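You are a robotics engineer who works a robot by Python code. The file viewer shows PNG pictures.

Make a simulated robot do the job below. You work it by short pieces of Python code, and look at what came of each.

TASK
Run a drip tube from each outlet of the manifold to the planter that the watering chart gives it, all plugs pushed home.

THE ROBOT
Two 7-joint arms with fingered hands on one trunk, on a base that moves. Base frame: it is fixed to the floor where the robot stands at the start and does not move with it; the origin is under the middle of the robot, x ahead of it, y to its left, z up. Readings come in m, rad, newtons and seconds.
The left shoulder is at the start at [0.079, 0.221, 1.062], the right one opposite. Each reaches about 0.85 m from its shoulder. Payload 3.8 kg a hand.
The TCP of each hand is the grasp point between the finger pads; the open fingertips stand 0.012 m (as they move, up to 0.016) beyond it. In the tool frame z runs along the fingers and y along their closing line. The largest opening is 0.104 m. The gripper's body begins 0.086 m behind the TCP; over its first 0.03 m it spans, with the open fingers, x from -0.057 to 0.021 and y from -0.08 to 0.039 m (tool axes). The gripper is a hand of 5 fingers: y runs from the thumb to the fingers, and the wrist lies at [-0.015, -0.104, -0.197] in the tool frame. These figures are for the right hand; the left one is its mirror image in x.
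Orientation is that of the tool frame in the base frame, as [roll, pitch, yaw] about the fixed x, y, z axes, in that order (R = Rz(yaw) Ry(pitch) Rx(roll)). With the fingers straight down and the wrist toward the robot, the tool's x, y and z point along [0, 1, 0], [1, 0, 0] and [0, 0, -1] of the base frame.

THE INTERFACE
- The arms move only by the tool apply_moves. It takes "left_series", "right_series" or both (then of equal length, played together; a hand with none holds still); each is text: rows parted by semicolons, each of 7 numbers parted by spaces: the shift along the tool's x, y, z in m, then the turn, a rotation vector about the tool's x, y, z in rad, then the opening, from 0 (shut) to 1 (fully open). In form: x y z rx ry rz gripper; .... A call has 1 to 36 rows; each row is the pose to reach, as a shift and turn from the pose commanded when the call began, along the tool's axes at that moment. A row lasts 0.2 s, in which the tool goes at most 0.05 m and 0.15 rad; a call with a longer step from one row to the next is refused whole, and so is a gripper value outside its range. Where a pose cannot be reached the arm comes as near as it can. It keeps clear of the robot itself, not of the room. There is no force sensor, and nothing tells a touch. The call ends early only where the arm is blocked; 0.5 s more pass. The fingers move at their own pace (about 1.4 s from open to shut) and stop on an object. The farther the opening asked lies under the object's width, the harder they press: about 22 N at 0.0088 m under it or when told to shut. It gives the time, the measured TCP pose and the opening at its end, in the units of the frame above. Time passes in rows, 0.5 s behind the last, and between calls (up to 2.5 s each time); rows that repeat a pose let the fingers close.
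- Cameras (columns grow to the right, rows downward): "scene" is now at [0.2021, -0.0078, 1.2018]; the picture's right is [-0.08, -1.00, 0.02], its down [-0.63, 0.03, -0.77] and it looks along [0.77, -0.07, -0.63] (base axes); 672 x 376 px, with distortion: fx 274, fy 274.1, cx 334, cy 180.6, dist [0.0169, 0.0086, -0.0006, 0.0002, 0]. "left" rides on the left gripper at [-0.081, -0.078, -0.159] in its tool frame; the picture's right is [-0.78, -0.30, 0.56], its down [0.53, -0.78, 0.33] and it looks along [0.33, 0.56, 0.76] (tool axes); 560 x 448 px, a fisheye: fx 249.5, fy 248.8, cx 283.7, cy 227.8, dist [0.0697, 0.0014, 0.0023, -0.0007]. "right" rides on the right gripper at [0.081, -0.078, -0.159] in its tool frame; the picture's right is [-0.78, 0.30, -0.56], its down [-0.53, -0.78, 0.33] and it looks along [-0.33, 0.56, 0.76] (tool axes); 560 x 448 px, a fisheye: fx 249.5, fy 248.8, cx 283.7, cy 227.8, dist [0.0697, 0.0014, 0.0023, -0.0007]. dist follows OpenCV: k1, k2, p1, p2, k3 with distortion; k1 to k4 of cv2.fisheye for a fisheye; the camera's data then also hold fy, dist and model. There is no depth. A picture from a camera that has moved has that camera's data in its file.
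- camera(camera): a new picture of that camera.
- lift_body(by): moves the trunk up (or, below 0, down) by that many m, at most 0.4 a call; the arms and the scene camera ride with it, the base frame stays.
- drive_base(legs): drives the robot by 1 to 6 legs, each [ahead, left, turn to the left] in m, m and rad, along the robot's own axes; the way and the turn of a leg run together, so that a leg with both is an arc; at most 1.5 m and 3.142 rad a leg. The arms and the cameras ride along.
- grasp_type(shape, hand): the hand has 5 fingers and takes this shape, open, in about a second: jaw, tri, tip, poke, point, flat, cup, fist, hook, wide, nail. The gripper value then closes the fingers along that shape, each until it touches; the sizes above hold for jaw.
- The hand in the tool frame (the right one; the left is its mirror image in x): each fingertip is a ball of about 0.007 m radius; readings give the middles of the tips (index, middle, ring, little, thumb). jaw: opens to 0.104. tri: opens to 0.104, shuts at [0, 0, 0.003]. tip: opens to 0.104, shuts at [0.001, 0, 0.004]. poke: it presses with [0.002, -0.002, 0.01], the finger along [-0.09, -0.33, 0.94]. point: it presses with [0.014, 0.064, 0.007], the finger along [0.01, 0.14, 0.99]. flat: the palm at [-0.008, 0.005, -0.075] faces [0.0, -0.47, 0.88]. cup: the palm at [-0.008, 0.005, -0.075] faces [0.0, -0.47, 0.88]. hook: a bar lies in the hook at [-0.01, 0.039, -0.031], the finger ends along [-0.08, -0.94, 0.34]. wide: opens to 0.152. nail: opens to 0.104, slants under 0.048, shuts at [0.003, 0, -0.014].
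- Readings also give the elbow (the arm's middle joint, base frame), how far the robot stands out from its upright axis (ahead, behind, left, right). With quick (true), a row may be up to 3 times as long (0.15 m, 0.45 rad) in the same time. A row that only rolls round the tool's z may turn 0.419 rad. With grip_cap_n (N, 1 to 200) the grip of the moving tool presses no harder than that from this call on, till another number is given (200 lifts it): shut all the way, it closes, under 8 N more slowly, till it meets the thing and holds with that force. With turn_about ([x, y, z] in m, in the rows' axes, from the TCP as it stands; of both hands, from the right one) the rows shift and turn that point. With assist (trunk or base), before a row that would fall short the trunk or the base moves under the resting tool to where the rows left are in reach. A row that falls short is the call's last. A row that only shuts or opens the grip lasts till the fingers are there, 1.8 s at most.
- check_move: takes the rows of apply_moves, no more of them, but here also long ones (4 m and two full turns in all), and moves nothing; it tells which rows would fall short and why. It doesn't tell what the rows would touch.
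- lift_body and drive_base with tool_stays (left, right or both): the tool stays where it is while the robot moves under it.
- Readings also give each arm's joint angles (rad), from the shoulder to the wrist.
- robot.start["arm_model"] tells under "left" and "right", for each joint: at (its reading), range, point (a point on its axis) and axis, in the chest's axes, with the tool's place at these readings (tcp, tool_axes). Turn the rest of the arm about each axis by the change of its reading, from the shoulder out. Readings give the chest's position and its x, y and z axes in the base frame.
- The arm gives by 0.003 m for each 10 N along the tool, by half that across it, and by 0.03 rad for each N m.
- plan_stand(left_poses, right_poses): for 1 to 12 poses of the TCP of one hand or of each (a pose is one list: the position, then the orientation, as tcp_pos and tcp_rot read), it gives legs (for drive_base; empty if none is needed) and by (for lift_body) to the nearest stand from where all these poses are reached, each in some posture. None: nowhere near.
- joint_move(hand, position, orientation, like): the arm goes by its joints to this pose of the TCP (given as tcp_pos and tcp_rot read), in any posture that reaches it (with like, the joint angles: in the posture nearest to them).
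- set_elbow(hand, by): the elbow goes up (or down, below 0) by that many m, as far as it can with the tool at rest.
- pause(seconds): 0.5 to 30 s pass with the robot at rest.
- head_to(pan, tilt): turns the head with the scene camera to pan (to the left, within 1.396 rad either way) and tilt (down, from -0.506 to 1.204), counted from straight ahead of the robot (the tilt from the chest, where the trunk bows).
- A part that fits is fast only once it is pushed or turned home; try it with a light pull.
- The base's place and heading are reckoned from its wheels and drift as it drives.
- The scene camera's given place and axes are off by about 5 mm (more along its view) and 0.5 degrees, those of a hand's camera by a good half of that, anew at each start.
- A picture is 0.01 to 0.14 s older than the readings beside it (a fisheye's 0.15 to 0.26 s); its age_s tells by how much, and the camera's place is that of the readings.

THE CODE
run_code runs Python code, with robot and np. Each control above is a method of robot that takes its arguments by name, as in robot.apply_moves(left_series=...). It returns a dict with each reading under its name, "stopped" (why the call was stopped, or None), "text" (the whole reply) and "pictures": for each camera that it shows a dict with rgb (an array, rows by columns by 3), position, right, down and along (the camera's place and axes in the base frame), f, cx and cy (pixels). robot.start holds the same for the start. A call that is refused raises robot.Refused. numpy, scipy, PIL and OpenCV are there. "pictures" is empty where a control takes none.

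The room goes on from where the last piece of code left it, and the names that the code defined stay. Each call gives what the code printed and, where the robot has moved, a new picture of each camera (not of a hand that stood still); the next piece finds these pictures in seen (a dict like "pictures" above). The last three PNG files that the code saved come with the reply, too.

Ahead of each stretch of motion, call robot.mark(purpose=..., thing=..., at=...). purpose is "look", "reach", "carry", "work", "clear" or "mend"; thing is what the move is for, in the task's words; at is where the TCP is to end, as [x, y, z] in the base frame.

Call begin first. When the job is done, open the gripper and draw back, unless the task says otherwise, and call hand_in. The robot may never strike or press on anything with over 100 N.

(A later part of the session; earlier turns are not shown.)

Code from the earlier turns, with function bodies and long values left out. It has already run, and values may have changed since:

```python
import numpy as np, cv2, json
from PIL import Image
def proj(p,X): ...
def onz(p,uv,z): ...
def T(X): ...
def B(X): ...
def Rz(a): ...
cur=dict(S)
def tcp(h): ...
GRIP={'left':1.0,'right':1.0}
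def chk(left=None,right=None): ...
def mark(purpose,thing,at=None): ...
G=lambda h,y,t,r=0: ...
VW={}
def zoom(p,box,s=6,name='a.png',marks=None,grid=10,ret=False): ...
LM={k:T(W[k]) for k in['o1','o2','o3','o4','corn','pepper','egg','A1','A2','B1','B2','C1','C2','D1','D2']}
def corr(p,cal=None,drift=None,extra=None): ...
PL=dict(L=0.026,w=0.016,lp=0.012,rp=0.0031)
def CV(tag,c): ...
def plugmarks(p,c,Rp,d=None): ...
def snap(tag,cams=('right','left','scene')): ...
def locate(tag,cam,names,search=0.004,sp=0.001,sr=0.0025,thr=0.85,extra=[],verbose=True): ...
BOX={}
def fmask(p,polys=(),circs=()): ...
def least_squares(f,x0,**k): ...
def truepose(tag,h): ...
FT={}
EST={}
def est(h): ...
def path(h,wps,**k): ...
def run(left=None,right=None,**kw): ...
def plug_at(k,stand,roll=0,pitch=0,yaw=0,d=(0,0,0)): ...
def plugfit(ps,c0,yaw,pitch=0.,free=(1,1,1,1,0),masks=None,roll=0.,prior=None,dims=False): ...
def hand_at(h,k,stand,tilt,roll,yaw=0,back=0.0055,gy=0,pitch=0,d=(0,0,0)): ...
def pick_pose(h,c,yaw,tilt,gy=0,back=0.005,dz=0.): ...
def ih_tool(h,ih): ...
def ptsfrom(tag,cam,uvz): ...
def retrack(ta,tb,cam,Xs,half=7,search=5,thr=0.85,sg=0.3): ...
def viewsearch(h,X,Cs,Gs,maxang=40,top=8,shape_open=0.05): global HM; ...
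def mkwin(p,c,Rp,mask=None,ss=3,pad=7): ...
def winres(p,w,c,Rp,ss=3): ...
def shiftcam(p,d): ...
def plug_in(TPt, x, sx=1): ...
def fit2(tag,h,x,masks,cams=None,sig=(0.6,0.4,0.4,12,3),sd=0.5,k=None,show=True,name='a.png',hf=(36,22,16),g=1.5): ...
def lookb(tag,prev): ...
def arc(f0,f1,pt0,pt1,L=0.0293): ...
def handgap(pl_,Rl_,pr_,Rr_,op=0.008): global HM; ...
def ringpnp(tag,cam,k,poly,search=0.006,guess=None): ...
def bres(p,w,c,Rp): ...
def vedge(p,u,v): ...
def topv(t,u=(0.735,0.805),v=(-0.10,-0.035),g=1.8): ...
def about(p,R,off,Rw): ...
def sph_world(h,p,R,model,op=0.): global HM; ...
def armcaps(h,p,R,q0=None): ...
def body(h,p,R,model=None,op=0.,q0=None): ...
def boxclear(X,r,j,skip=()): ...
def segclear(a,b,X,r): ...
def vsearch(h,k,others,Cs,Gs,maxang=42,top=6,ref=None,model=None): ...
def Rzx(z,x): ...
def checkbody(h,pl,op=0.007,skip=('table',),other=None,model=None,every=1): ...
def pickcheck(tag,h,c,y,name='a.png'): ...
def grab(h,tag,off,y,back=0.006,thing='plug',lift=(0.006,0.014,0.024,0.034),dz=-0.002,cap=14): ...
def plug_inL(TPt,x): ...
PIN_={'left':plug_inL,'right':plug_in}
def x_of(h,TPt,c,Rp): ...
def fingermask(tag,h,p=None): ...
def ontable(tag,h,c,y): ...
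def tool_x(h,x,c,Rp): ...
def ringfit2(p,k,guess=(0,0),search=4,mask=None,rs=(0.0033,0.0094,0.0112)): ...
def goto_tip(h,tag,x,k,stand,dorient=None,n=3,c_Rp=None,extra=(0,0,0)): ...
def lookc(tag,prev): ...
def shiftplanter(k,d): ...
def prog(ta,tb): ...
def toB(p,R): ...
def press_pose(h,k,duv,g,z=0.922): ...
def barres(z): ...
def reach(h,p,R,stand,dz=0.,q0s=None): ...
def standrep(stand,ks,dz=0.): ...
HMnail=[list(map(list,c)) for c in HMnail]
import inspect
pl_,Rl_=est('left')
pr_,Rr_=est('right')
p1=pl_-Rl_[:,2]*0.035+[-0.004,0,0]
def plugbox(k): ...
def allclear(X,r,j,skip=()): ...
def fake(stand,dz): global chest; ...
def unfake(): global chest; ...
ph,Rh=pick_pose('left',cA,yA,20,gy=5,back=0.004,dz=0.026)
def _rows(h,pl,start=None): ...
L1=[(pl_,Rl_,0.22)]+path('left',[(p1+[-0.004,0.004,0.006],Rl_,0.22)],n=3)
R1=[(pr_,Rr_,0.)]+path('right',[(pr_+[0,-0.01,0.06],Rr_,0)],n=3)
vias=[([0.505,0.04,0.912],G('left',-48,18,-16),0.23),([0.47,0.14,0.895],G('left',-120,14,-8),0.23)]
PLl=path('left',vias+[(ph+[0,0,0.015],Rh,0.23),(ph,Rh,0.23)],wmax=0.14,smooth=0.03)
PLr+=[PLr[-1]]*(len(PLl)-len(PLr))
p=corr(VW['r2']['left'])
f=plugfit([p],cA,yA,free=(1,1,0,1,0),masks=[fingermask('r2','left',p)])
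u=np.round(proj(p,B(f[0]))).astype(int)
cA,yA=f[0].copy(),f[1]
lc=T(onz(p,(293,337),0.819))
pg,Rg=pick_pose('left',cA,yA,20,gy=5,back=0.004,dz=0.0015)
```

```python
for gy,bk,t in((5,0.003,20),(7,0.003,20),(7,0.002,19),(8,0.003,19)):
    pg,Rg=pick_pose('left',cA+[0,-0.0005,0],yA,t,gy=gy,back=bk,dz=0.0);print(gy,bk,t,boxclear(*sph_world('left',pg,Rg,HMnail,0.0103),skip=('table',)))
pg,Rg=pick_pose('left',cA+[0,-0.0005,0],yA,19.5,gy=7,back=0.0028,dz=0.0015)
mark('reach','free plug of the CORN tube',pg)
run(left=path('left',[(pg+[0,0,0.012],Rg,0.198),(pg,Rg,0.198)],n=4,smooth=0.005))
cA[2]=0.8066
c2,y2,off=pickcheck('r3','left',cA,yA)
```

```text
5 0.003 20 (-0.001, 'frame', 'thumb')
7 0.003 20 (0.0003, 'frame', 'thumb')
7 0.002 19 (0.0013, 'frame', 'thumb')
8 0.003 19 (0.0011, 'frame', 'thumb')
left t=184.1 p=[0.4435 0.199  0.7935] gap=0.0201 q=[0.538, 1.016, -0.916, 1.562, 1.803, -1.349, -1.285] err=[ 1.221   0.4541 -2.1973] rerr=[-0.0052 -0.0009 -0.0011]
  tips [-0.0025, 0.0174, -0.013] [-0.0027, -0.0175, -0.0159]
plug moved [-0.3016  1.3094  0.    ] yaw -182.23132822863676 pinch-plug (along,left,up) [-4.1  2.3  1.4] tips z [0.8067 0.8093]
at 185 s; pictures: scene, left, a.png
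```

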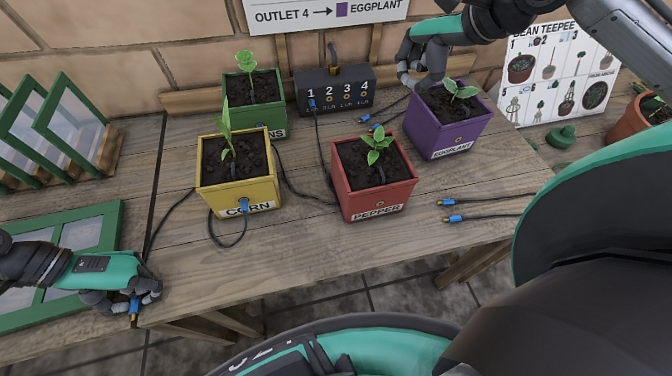

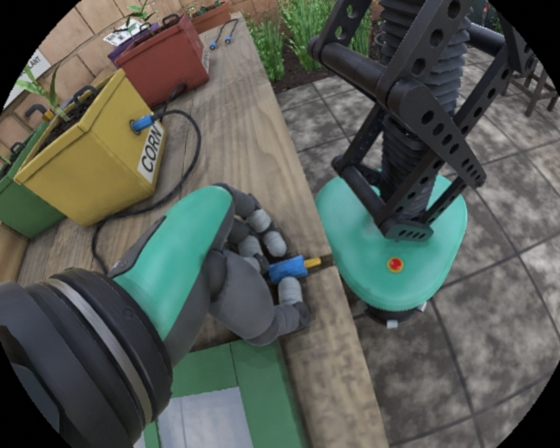

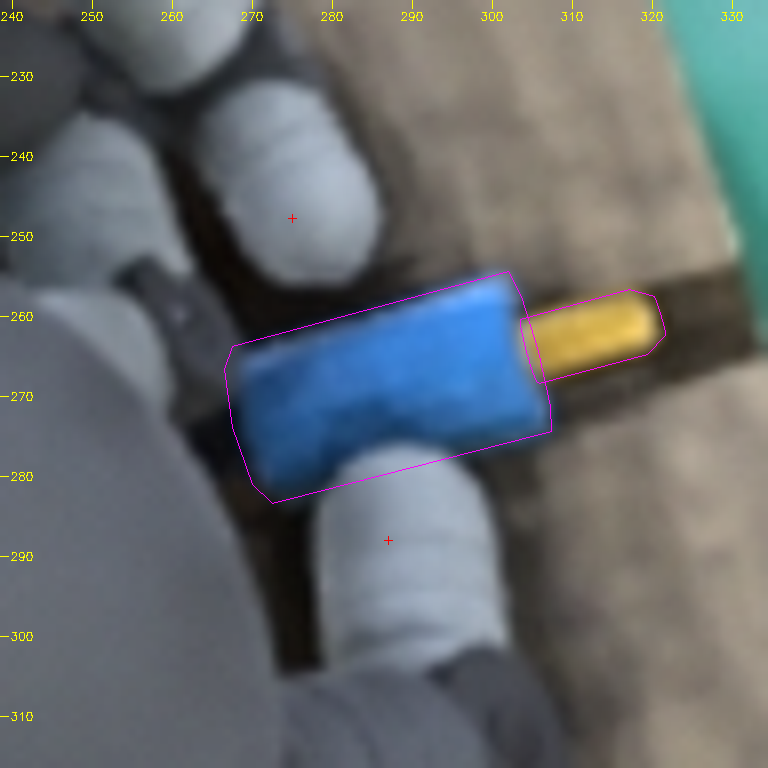

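```python
def grab(h,tag,off,y,back=0.006,thing='plug',lift=(0.006,0.014,0.024,0.034),dz=-0.002,cap=14,g=None,lat=0.8):
    g=GRIP[h] if g is None else g
    p,R=est(h);d=Rz(y)@np.array([np.clip(-back-off[0],-0.003,0.003),np.clip(-off[1]*lat,-0.003,0.003),dz])
    mark('reach',thing,p+d)
    run(**{h:[(p+d,R,g),(p+d,R,0.0),(p+d,R,0.0)]},grip_cap_n=7)
    snap(tag+'g',(h,));FT[tag+'g']={x:np.array(cur[x+'_fingertips']) for x in('left','right')}
    if not lift: return
    mark('carry',thing,p+d+[0,0,lift[-1]])
    run(**{h:[(p+d+[0,0,z],R,0) for z in lift]},grip_cap_n=cap)
    snap(tag+'l',('left','right'));FT[tag+'l']={x:np.array(cur[x+'_fingertips']) for x in('left','right')}
grab('left','r4',off,y2,back=0.0038,thing='free plug of the CORN tube',dz=-0.0015,lat=0.6)
ims=[]
for t in('r4g','r4l'):
    p=corr(VW[t]['left']);ims.append(zoom(dict(p,rgb=np.clip(p['rgb']*1.3,0,255).astype(np.uint8)),(240,220,336,316),8,ret=True))
Image.fromarray(np.hstack(ims)).save('a.png')
```

```text
left t=186.7 p=[0.4419 0.2002 0.7931] gap=0.0097 q=[0.536, 1.018, -0.915, 1.559, 1.805, -1.349, -1.29] err=[-0.0879  0.2661 -1.0973] rerr=[-0.0052 -0.0009 -0.0011]
  tips [-0.0021, 0.0105, -0.0133] [-0.003, -0.0143, -0.0147]
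left t=188.4 p=[0.4393 0.2014 0.8268] gap=0.0094 q=[0.545, 1.08, -0.88, 1.653, 1.836, -1.377, -1.232] err=[-2.6993  1.4951 -1.3973] rerr=[-0.0033 -0.0007 -0.0017]
  tips [-0.0021, 0.0105, -0.0133] [-0.0028, -0.0133, -0.0161]
at 189 s; pictures: scene, left, a.png
```

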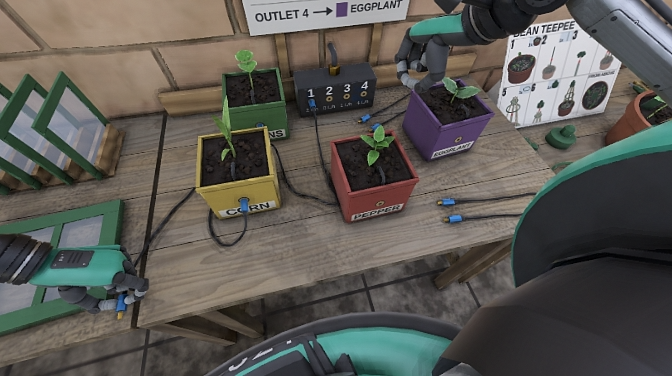

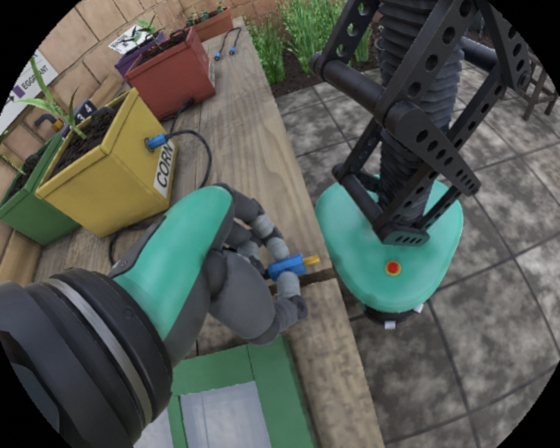

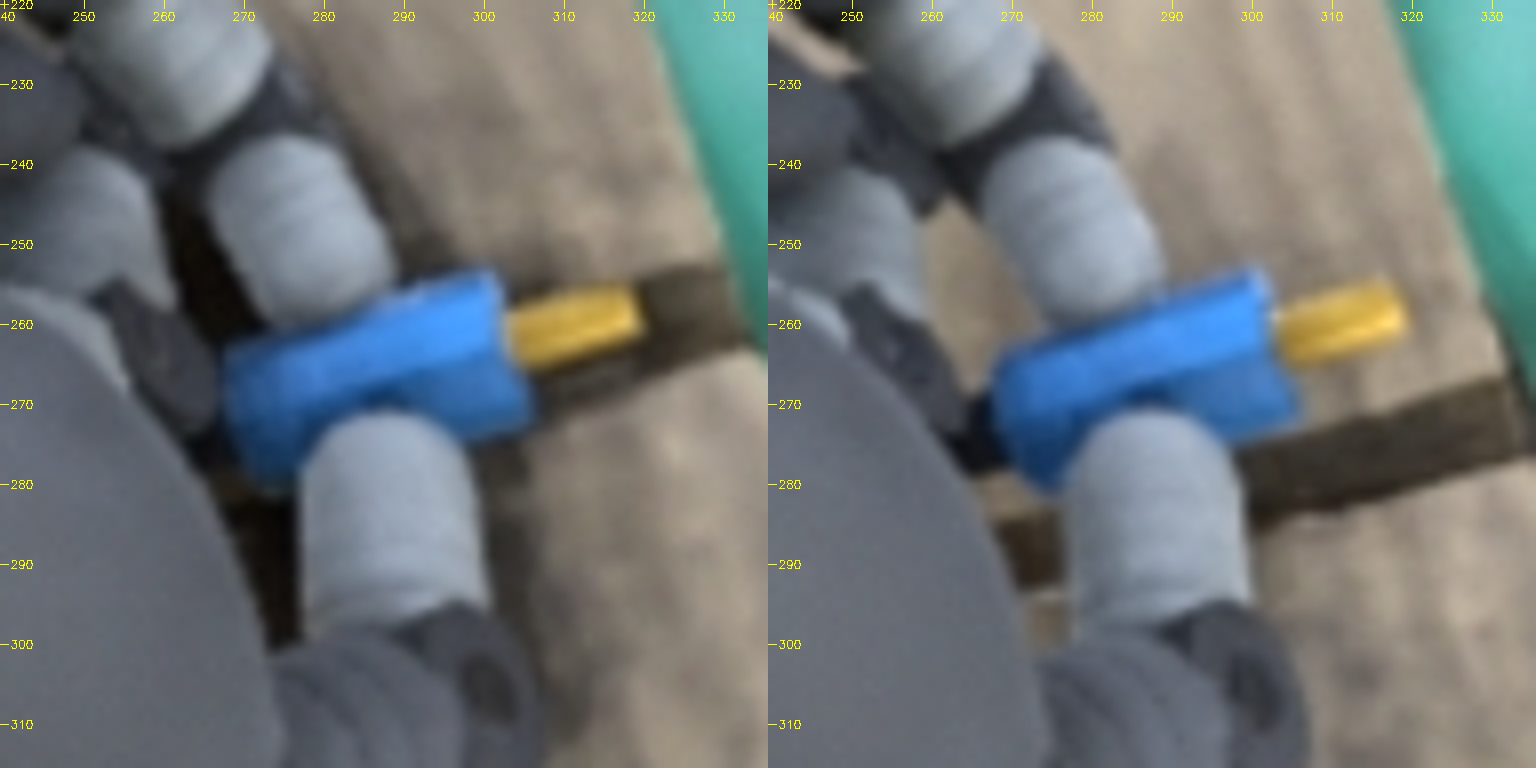

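```python
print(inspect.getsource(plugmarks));print(PL);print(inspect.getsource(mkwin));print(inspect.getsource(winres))
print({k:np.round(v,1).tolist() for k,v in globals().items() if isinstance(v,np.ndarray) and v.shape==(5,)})
for t in FT:
    if t[0] in 'ar': print(t,FT[t]['left'][[0,4]].tolist())
print('ontable',np.round(ontable('r4g','left',np.array([0.4418,0.2018,0.8066]),y2),1),np.round(ontable('r4g','left',np.array([0.4418,0.2018,0.8080]),y2),1))
```

```text
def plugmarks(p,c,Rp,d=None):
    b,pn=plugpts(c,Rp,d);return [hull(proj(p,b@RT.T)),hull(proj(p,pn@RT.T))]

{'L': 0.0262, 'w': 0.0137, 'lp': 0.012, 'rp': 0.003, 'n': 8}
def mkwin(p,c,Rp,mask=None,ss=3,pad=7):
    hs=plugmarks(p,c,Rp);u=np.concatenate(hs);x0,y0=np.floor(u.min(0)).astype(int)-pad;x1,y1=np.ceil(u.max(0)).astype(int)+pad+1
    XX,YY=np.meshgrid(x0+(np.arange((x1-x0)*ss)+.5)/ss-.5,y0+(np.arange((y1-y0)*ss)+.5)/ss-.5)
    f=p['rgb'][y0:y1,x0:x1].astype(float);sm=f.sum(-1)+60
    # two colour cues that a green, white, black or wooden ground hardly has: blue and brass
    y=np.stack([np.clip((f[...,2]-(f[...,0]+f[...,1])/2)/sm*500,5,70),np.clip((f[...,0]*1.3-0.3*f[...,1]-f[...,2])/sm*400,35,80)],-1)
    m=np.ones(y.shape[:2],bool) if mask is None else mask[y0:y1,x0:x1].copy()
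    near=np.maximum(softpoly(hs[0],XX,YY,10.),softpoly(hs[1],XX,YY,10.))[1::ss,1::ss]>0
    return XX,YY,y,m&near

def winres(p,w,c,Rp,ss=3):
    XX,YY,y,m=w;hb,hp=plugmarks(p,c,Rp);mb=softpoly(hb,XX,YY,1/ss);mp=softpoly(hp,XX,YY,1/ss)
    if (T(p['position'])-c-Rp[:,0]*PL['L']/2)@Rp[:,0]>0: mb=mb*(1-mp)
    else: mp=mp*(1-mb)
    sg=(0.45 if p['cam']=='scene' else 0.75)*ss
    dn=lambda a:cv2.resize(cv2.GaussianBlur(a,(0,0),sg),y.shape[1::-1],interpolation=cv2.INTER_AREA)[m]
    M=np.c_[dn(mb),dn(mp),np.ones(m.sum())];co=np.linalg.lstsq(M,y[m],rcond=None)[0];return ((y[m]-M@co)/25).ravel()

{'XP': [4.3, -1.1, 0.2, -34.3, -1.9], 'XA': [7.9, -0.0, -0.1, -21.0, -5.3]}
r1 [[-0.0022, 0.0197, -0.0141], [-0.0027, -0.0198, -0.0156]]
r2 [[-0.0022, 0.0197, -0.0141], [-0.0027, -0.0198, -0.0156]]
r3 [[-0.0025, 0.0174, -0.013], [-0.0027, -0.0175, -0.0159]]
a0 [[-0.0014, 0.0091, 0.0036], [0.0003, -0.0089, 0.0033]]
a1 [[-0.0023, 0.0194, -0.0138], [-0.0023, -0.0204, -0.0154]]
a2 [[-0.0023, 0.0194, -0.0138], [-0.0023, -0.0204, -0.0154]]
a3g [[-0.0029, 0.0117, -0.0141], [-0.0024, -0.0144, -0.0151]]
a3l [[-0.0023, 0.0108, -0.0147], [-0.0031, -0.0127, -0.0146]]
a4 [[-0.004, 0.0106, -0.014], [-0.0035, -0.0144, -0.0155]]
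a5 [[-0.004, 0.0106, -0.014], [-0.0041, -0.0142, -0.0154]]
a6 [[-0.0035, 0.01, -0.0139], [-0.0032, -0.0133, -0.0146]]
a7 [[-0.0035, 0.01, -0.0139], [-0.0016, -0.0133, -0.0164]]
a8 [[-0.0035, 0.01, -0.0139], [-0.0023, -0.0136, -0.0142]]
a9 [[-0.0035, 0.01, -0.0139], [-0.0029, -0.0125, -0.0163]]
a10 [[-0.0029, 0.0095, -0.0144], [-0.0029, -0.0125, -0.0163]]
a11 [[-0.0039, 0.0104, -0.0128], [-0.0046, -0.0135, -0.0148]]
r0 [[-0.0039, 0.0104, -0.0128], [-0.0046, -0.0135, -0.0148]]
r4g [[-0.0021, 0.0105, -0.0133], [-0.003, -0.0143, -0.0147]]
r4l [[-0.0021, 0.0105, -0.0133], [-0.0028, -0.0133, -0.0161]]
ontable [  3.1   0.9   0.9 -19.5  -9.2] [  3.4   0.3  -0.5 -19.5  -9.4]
at 189 s; pictures: none, as the robot has not moved
```

```python
XA1=np.array([3.2,0.5,0.3,-19.5,-9.2])
BOX['p_corn']=(np.array([0.553,-0.016,0.862]),np.array([0.03,0.007,0.007]),0.)
wp=[([0.425,0.17,0.90],G('left',-150,18,-12),0),([0.43,0.08,0.955],G('left',-105,15,-26),0),([0.45,-0.06,0.965],G('left',-75,15,-26),0),([0.50,-0.145,0.955],G('left',-45,18,-22),0)]
wp2=[([0.56,-0.155,0.935],G('left',-20,20,-16),0),([0.63,-0.155,0.925],G('left',-5,20,-12),0)]
PLl=path('left',wp+wp2,wmax=0.13,vmax=0.035,smooth=0.03)
OB=body('right',*est('right'))
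print(len(PLl));checkbody('left',PLl,every=2,other=OB)
for st in[(0.24,-0.38,-6),(0.24,-0.37,-8)]:
    for P_,R_ in(PLl[-1][:2],hand_at('left','o2',-0.014,22,14,back=0.003,gy=7)):
        o=reach('left',P_,R_,st);print(st,o[0],o[1],o[3],np.round(o[4],2),np.round(o[5],3))
chk(left=PLl)
```

```text
26
1 [0.441 0.198 0.833] [ 0.55  1.09 -0.88  1.69  1.82 -1.36 -1.17] e0.000 (0.0261, 'frame', 'thumb') 0.534
3 [0.432 0.183 0.869] [ 0.53  1.22 -0.86  1.92  1.77 -1.23 -0.83] e0.000 (0.0716, 'frame', 'thumb') 0.508
5 [0.426 0.163 0.902] [ 0.56  1.31 -0.84  2.12  1.66 -1.16 -0.42] e0.000 (0.1174, 'frame', 'thumb') 0.471
7 [0.427 0.135 0.921] [ 0.6   1.29 -0.85  2.23  1.51 -1.17  0.01] e0.000 (0.1118, 'cornrim', 'index') 0.415
9 [0.429 0.107 0.939] [ 0.65  1.22 -0.86  2.32  1.36 -1.27  0.43] e0.000 (0.0995, 'cornrim', 'index') 0.361
11 [0.432 0.071 0.954] [ 0.72  1.09 -0.89  2.37  1.22 -1.42  0.84] e0.000 (0.0922, 'cornrim', 'index') 0.307
13 [0.44  0.008 0.96 ] [ 0.77  0.85 -0.98  2.39  1.02 -1.59  1.26] e0.000 (0.086, 'cornrim', 'index') 0.24
15 [ 0.452 -0.056  0.964] [ 0.82  0.59 -1.08  2.34  0.84 -1.75  1.64] e0.000 (0.0804, 'cornrim', 'index') 0.177
17 [ 0.473 -0.099  0.96 ] [ 0.83  0.4  -1.16  2.24  0.67 -1.86  1.92] e0.000 (0.0677, 'cornrim', 'index') 0.137
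19 [ 0.497 -0.136  0.955] [ 0.83  0.22 -1.22  2.11  0.52 -1.94  2.16] e0.000 (0.0555, 'cornrim', 'index') 0.108
21 [ 0.528 -0.15   0.946] [ 0.84  0.09 -1.26  1.95  0.39 -2.01  2.35] e0.000 (0.0402, 'cornrim', 'index') 0.1
23 [ 0.567 -0.154  0.935] [ 0.96 -0.   -1.34  1.73  0.44 -2.01  2.6 ] e0.001 (0.0254, 'cornrim', 'index') 0.098
25 [ 0.621 -0.155  0.926] [ 1.02 -0.16 -1.32  1.39  0.42 -2.    2.68] e0.000 (0.0218, 'cornrim', 'index') 0.079
26 [ 0.63  -0.155  0.925] [ 1.03 -0.18 -1.32  1.32  0.41 -1.99  2.69] e0.000 (0.0214, 'cornrim', 'index') 0.079
(0.24, -0.38, -6) False -0.0563636911597869 0.28363351678642595 [-0.11  0.08 -0.11  2.39 -0.46 -1.95  1.63] [ 0.274 -0.139  0.948]
(0.24, -0.38, -6) False -0.15 0.6046147556717142 [ 0.86 -0.13 -0.63  0.68 -0.56 -1.75  2.36] [ 0.507 -0.238  1.058]
(0.24, -0.37, -8) False -0.07428197161793482 0.27847713773134486 [-0.13  0.01 -0.1   2.41 -0.53 -1.93  1.6 ] [ 0.272 -0.149  0.948]
(0.24, -0.37, -8) False -0.15 0.6018721888535127 [ 0.83 -0.12 -0.58  0.71 -0.6  -1.77  2.35] [ 0.508 -0.233  1.052]
every row is in reach
left fingertips at the last pose, as now bent (base frame): [[0.645, -0.016, 0.936], [0.62, -0.024, 0.975], [0.602, -0.027, 0.976], [0.589, -0.03, 0.977], [0.647, -0.04, 0.942]]
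at 191 s; pictures: scene
```

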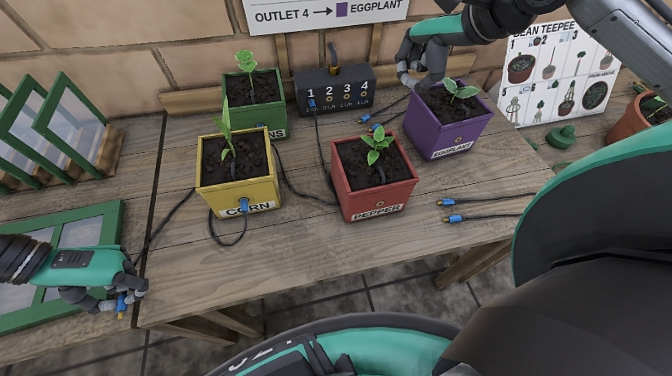

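```python
wp=[([0.425,0.17,0.90],G('left',-150,18,-12),0),([0.425,0.08,0.955],G('left',-105,13,-26),0),([0.44,-0.06,0.965],G('left',-78,10,-26),0),([0.485,-0.16,0.955],G('left',-52,10,-20),0)]
PLl=path('left',wp,wmax=0.13,vmax=0.035,smooth=0.03)
mark('carry','plug of the CORN tube, to outlet 2',PLl[-1][0])
run(left=PLl)
snap('r5');FT['r5']={x:np.array(cur[x+'_fingertips']) for x in('left','right')}
zoom(VW['r5']['scene'],(130,90,400,290),5,name='a.png',grid=0)
p=corr(VW['r5']['left']);zoom(dict(p,rgb=np.clip(p['rgb']*1.3,0,255).astype(np.uint8)),(240,220,336,316),8,name='b.png',marks=plugmarks(p,*plug_inL(truepose('r5','left'),XA1)))
```

```text
left t=196.3 p=[ 0.4848 -0.1584  0.9539] gap=0.0086 q=[1.227, 0.166, -1.496, 2.009, 0.878, -1.82, 2.304] err=[-0.1965  1.6096 -1.1   ] rerr=[ 0.     -0.0032 -0.0008]
  tips [-0.0043, 0.0107, -0.0141] [-0.0026, -0.0138, -0.0153]
at 197 s; pictures: scene, left, a.png, b.png
```

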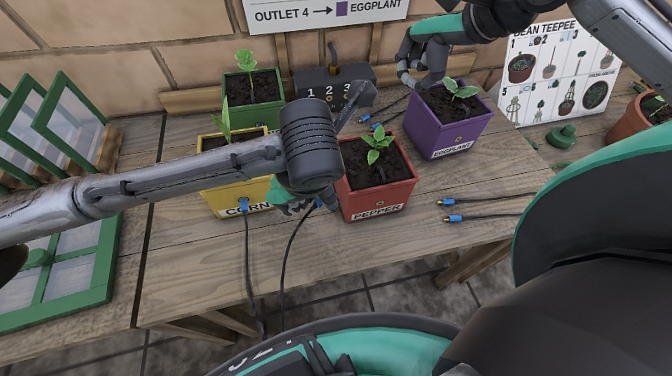

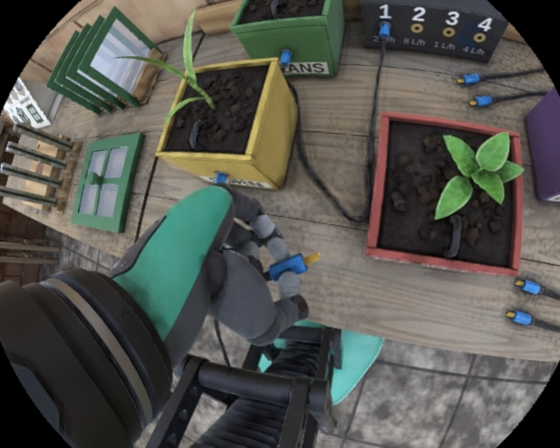

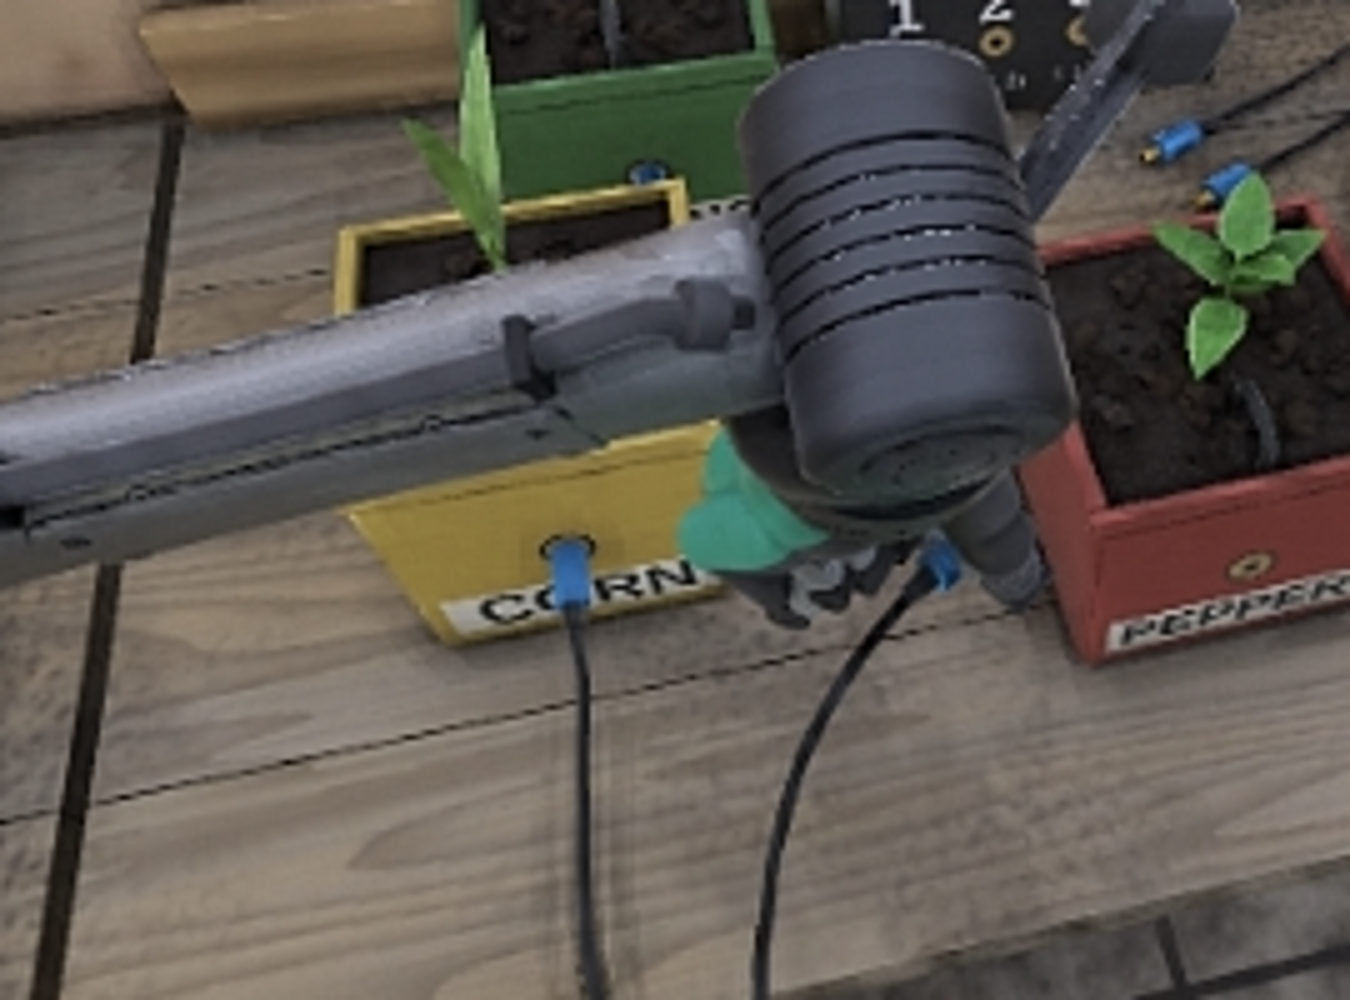

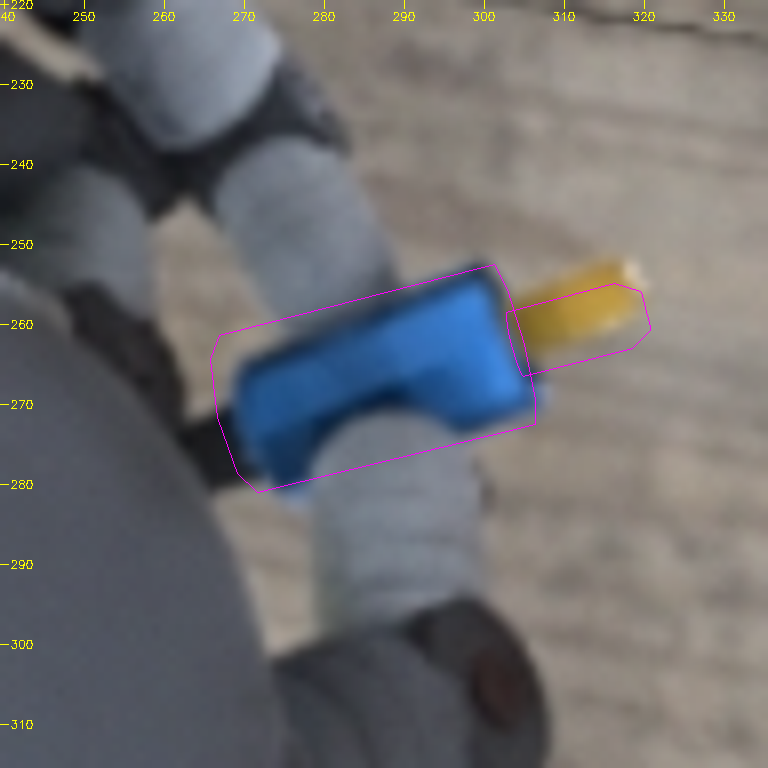

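```python
for c in('right','left','scene'): locate('r5',c,['o2','o3','o4','pepper','egg','C1','C2','D1','D2'],search=0.006)
c_,Rp_=plug_inL(truepose('r5','left'),XA1)
ims=[]
for cam,hf in(('right',30),('scene',22)):
    p=CV('r5',cam);u=np.round(proj(p,B(c_))).astype(int);print(cam,u)
    ims.append(cv2.resize(zoom(dict(p,rgb=np.clip(p['rgb']*1.5,0,255).astype(np.uint8)),(u[0]-hf,u[1]-hf,u[0]+hf,u[1]+hf),10,marks=plugmarks(p,c_,Rp_),ret=True),(600,600)))
Image.fromarray(np.hstack(ims)).save('a.png');Image.fromarray(VW['r5']['right']['rgb']).resize((1120,896)).save('b.png')
```

```text
r5 right  o2(0.7,-0.7|0.95) o3(0.8,-0.8|0.94) C1(1.1,-0.6) C2(1.1,-0.7) D1(0.5,-0.6) D2(-1.6,-1.6)
 ex [-0.8823  0.1933 -0.6444  0.0971  1.8741 -1.4741] res [0.1 0.2 0.2 0.1 0.2 2.3]
r5 left  o2(0.9,1.6|0.99) o3(0.9,1.6|0.99) o4(0.8,1.6|0.99) C1(0.2,1.2) C2(0.1,0.9) D1(0.8,1.5) D2(0.7,1.5)
 ex [ 0.1792  0.9257  1.1487  1.5743 -2.1446  1.3274] res [0.1 0.  0.1 0.  0.1 0.1 0. ]
r5 scene  o2(0.1,0.0|0.96) pepper(0.2,-0.1|0.89) egg(0.2,-0.1|0.93) C1(0.0,-0.0) C2(0.3,-0.4) D1(0.0,0.0) D2(-0.2,-0.8)
 ex [-0.039   0.2381 -0.0361  0.5984  0.1659 -0.6723] res [0.1 0.1 0.1 0.1 0.2 0.1 0.7]
right [ 38 285]
scene [321 198]
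at 197 s; pictures: a.png, b.png
```

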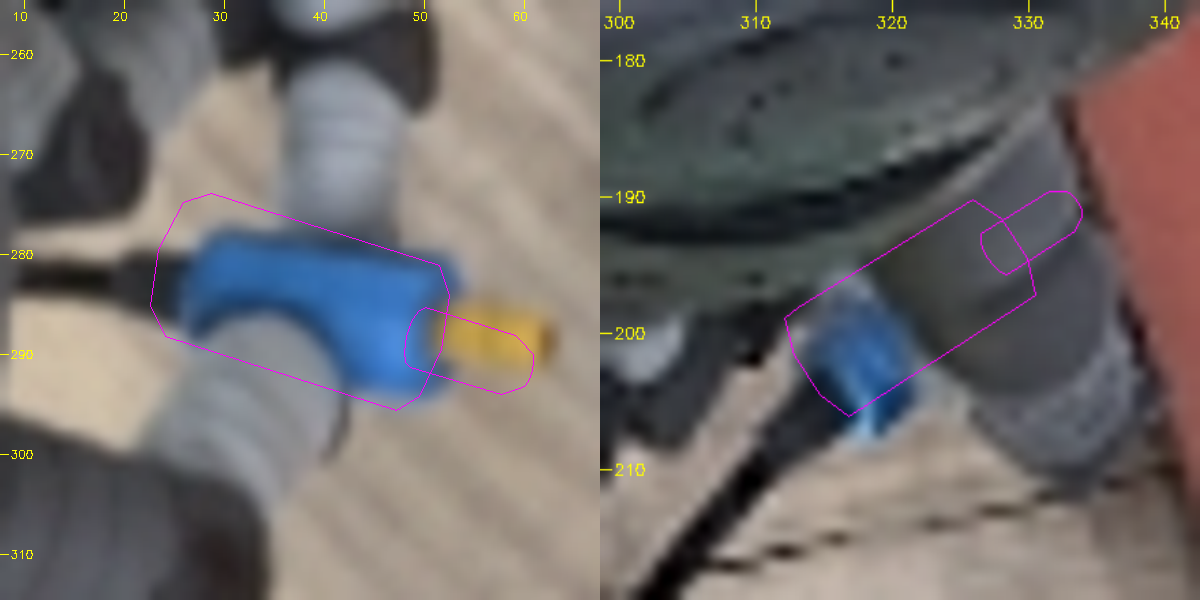

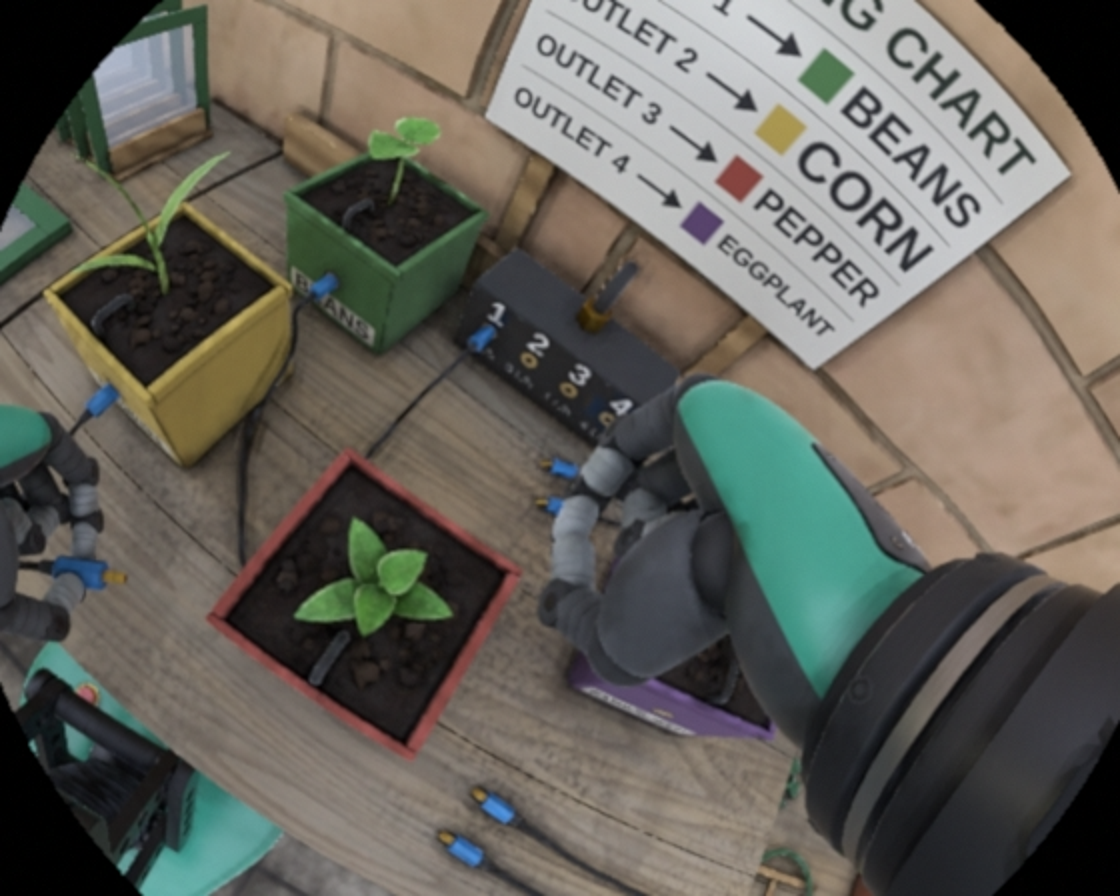

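```python
pl5=CV('r5','left');pr5=CV('r5','right')
mR=fmask(pr5,circs=[(34,294,8.5),(30,298,9)])
for cam in('left','right','scene'):
    d=Rp_.T@(T(CV('r5',cam)['position'])-c_);print(cam,np.round(d,3),np.degrees(np.arctan2(d[1],d[2])))
for sig in((0.8,0.6,0.8,12,10),):
    x5,o5=fit2('r5','left',XA1,[fingermask('r5','left'),mR],sig=sig,sd=2.0,k='o2',hf=(36,24))
```

```text
left [ 0.033 -0.072  0.163] -24.000830926911902
right [ 0.12  -0.12   0.249] -25.808900330657345
scene [-0.17  -0.303  0.278] -47.48330498456778
r5 x [  3.1   0.4   4.  -18.5   0.8] d [ 0.3  1.1 -3.4] tip [-361.8   81.7  105.6] ypr [-54.2   8.  -20. ] cost 126
at 197 s; pictures: a.png
```

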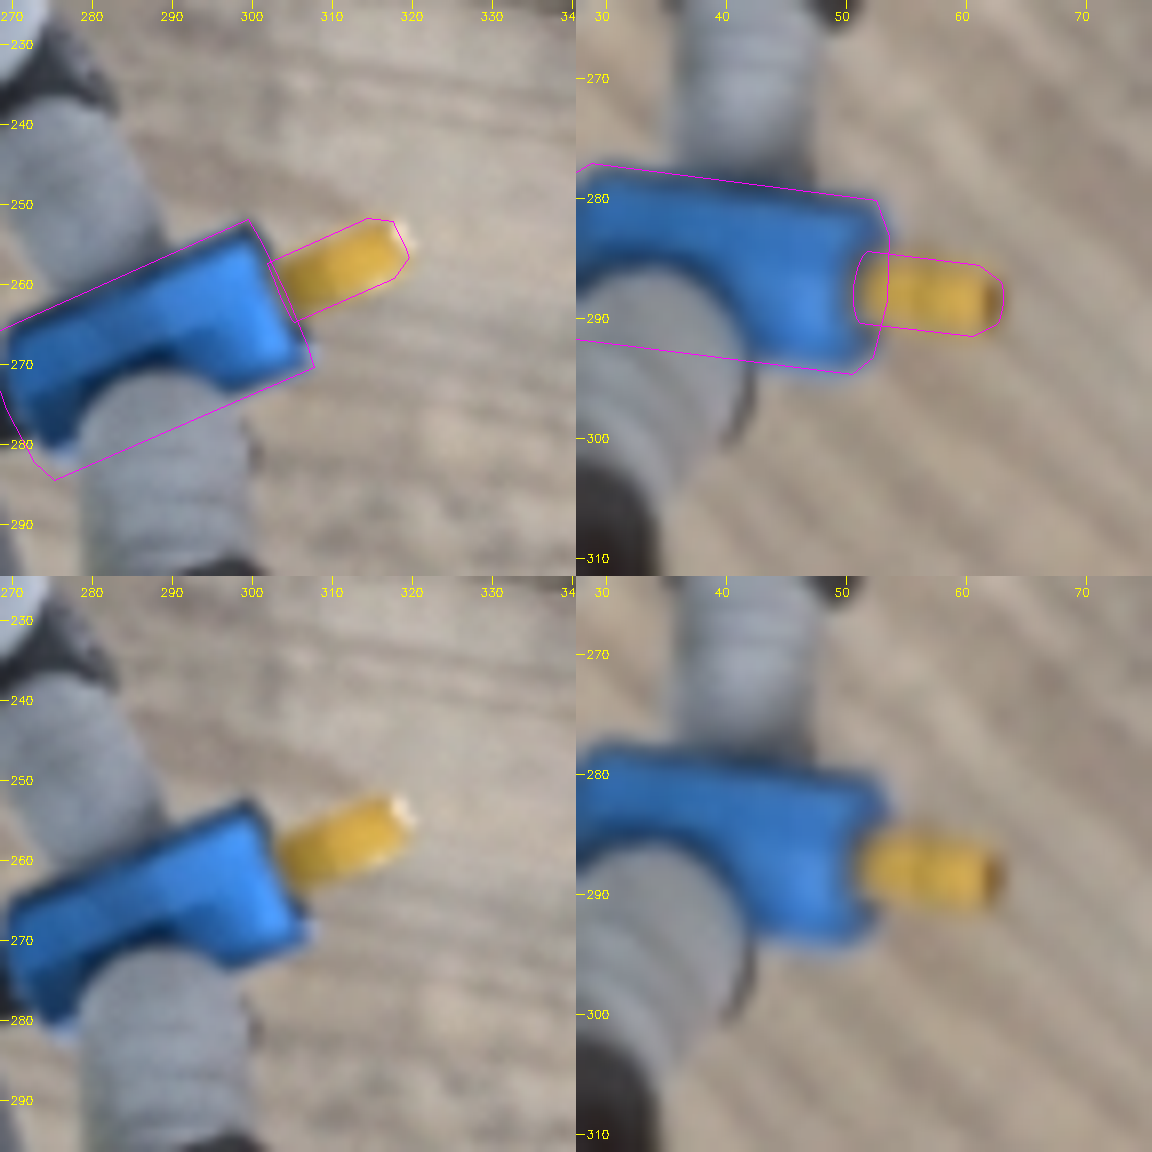

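```python
ims=[]
for t,cam in(('r5','left'),('r4l','left'),('r3','left'),('r2','left'),('r1','left')):
    p=VW[t][cam];m=(p['rgb'][...,2].astype(int)-p['rgb'][...,0]>70);m[:200]=0;m[:,:230]=0;m[:,360:]=0;m[330:]=0;ys,xs=np.nonzero(m);u=(int(xs.mean())+4,int(ys.mean()))
    ims.append(zoom(dict(p,rgb=np.clip(p['rgb']*1.2,0,255).astype(np.uint8)),(u[0]-30,u[1]-24,u[0]+32,u[1]+24),10,ret=True))
Image.fromarray(np.vstack([np.hstack(ims[:3]),np.hstack(ims[3:]+[ims[0]*0])])).save('a.png')
```

```text
at 197 s; pictures: a.png
```

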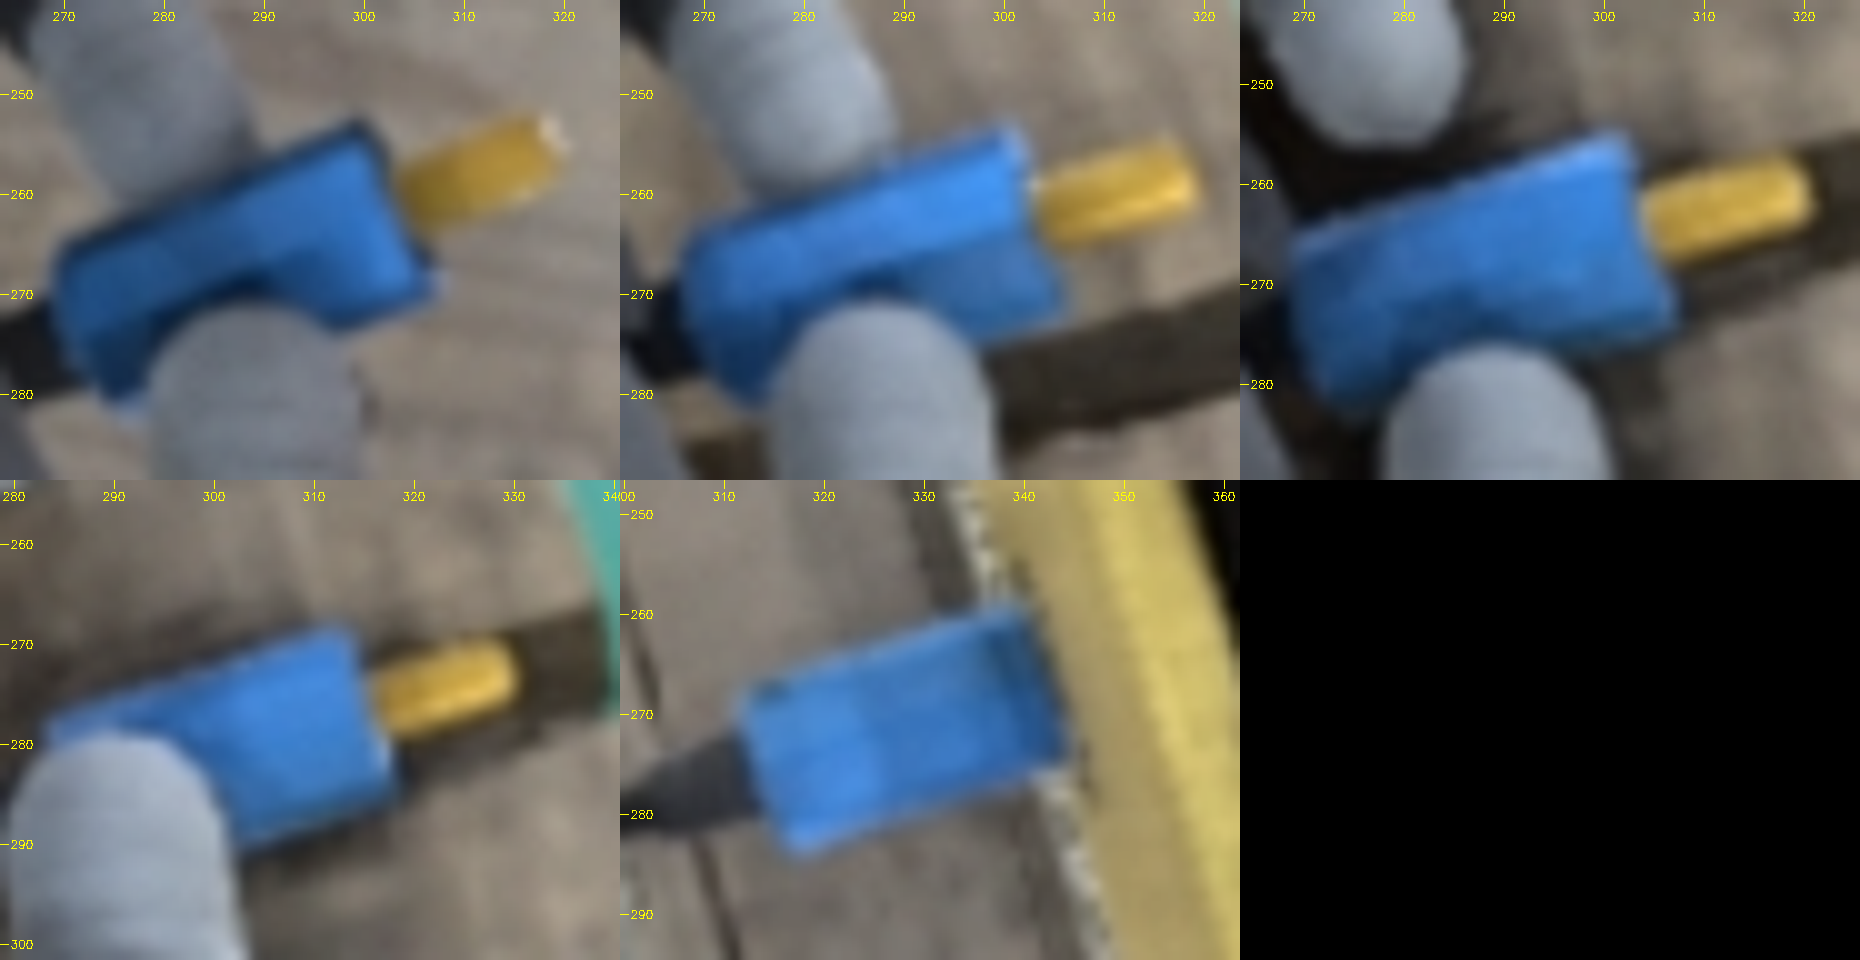

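```python
def fit1(tag,h,x,sig=(1,1,0.3,3,10),mask=None,show=None,d=None):
    TPt=truepose(tag,h);p=CV(tag,h);x=np.array(x,float);xp=x.copy();PI=PIN_[h];mask=fingermask(tag,h) if mask is None else mask
    for it in range(2):
        c,Rp=PI(TPt,x);w=mkwin(p,c,Rp,mask)
        s=least_squares(lambda z:np.r_[winres(p,w,*PI(TPt,z)),(z-xp)/np.array(sig)],x,jac='3-point',max_nfev=12,xtol=1e-4,ftol=1e-5);x=s.x
    if show:
        c,Rp=PI(TPt,x);u=np.round(proj(p,B(c+0.008*Rp[:,0]))).astype(int);q=dict(p,rgb=np.clip(p['rgb']*1.4,0,255).astype(np.uint8))
        zoom(q,(u[0]-40,u[1]-32,u[0]+44,u[1]+32),10,marks=plugmarks(p,c,Rp),name=show)
    return x,s.cost
PL0=dict(PL)
for n,w,L in((8,0.0137,0.0262),(6,0.0125,0.026),(6,0.012,0.026),(8,0.013,0.026),(8,0.0125,0.0255),(6,0.012,0.025)):
    PL.update(n=n,w=w,L=L);s=''
    for t in('r4g','r4l','r5'):
        x,cst=fit1(t,'left',[3.2,0.5,1.0,-19.5,-5],sig=(1,1,0.05,6,10));s+=' | %s %.0f'%(np.round(x,1),cst)
    print(n,w,L,s)
PL.update(PL0)
```

```text
8 0.0137 0.0262  | [  3.1   0.8   1.  -15.9 -10.6] 52 | [  2.9   0.3   1.  -18.5  -7.4] 76 | [  3.4  -1.1   1.  -21.    2.4] 87
6 0.0125 0.026  | [  3.2   0.8   1.  -13.7 -11.4] 91 | [  3.    0.5   1.  -13.5 -10.3] 91 | [  3.4  -0.4   1.  -18.8  -0.8] 75
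6 0.012 0.026  | [  3.2   0.7   1.  -13.4 -11.4] 114 | [  3.    0.5   1.  -13.1 -10.4] 107 | [  3.4  -0.3   1.  -18.4  -1.6] 85
8 0.013 0.026  | [  3.1   0.7   1.  -15.2 -10.7] 62 | [  3.    0.3   1.  -14.9  -9. ] 71 | [  3.4  -0.9   1.  -19.7   0.9] 69
8 0.0125 0.0255  | [  3.2   0.6   1.  -15.7 -10.1] 86 | [  3.1   0.3   1.  -15.4  -9. ] 79 | [  3.5  -0.7   1.  -17.1  -0.9] 61
6 0.012 0.025  | [  3.3   0.7   1.  -15.  -10.5] 134 | [  3.1   0.5   1.  -15.2  -9.5] 116 | [  3.7  -0.3   1.  -15.2  -3. ] 81
at 197 s; pictures: none, as the robot has not moved
```

```python
XA1=np.array([3.4,-0.4,1.8,-19.0,0.])
wp2=[([0.56,-0.16,0.94],G('left',-28,13,-17),0),([0.675,-0.16,0.925],G('left',-10,16,-14),0)]
PLl=path('left',wp2,wmax=0.12,vmax=0.035,smooth=0.03)
OB=body('right',*est('right'))
checkbody('left',PLl,every=2,other=OB)
Pin,Rin=tool_x('left',XA1,*plug_at('o2',-0.013,roll=14))
print(Pin,allclear(*sph_world('left',Pin,Rin,HMnail,0.006))[:5])
for st in[(0.24,-0.38,-6),(0.24,-0.36,-6),(0.235,-0.37,-10)]:
    fake(st,0)
    for P_,R_ in(PLl[-1][:2],(Pin,Rin)):
        o=reach('left',P_,R_,st);X,r,j,q,e=body('left',P_,R_,q0=o[4]);m=j==10;print(st,o[0],round(o[1],2),round(o[3],3),np.round(o[4],2),np.round(o[5],3),allclear(X[m],r[m],j[m])[:2])
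    unfake()
chk(left=PLl)
```

```text
1 [ 0.49  -0.16   0.954] [ 1.23  0.15 -1.49  1.98  0.88 -1.83  2.32] e0.000 (0.0665, 'pepperrim', 'thumb') 0.073
3 [ 0.526 -0.16   0.947] [ 1.22  0.09 -1.49  1.85  0.83 -1.86  2.45] e0.000 (0.0468, 'cornrim', 'index') 0.083
5 [ 0.573 -0.16   0.939] [ 1.22  0.02 -1.47  1.66  0.79 -1.87  2.56] e0.000 (0.0339, 'cornrim', 'index') 0.086
7 [ 0.639 -0.16   0.93 ] [ 1.24 -0.11 -1.46  1.33  0.75 -1.82  2.59] e0.000 (0.0266, 'cornrim', 'index') 0.084
9 [ 0.675 -0.16   0.925] [ 1.26 -0.21 -1.45  1.1   0.73 -1.77  2.59] e0.000 (0.0234, 'cornrim', 'index') 0.079
[ 0.8502 -0.2548  0.8421] [(0.0034, 'p_o1', 'index'), (0.0085, 'man', 'index'), (0.0376, 'table', 'thumb'), (0.0458, 'wall', 'camera'), (0.0467, 'eggrim', 'wrist')]
(0.24, -0.38, -6) False -0.04 0.329 [ 0.31  0.83 -0.48  2.22  0.41 -1.96  2.27] [0.388 0.036 1.045] [(0.0865, 'pepperplant', 'arm'), (0.1095, 'cornplant', 'arm')]
(0.24, -0.38, -6) False -0.15 0.592 [ 0.8  -0.07 -0.64  0.82 -0.54 -1.76  2.2 ] [ 0.5   -0.222  1.044] [(-0.029, 'pepperplant', 'arm'), (0.0375, 'eggrim', 'arm')]
(0.24, -0.36, -6) False -0.0 0.333 [ 0.35  0.77 -0.54  2.21  0.37 -2.    2.29] [0.398 0.042 1.037] [(0.0865, 'pepperplant', 'arm'), (0.103, 'cornplant', 'arm')]
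(0.24, -0.36, -6) False -0.15 0.6 [ 0.86 -0.11 -0.7   0.73 -0.48 -1.76  2.25] [ 0.506 -0.216  1.056] [(-0.0183, 'pepperplant', 'arm'), (0.0375, 'eggrim', 'arm')]
(0.235, -0.37, -10) False -0.04 0.321 [ 0.24  0.87 -0.42  2.26  0.43 -1.97  2.32] [0.399 0.047 1.051] [(0.0865, 'pepperplant', 'arm'), (0.1044, 'cornplant', 'arm')]
(0.235, -0.37, -10) False -0.15 0.586 [ 0.76 -0.05 -0.54  0.88 -0.6  -1.78  2.18] [ 0.5   -0.219  1.035] [(-0.0366, 'pepperplant', 'arm'), (0.0375, 'eggrim', 'arm')]
every row is in reach
left fingertips at the last pose, as now bent (base frame): [[0.693, -0.011, 0.936], [0.669, -0.015, 0.978], [0.651, -0.016, 0.98], [0.638, -0.018, 0.981], [0.692, -0.035, 0.942]]
at 200 s; pictures: scene
```

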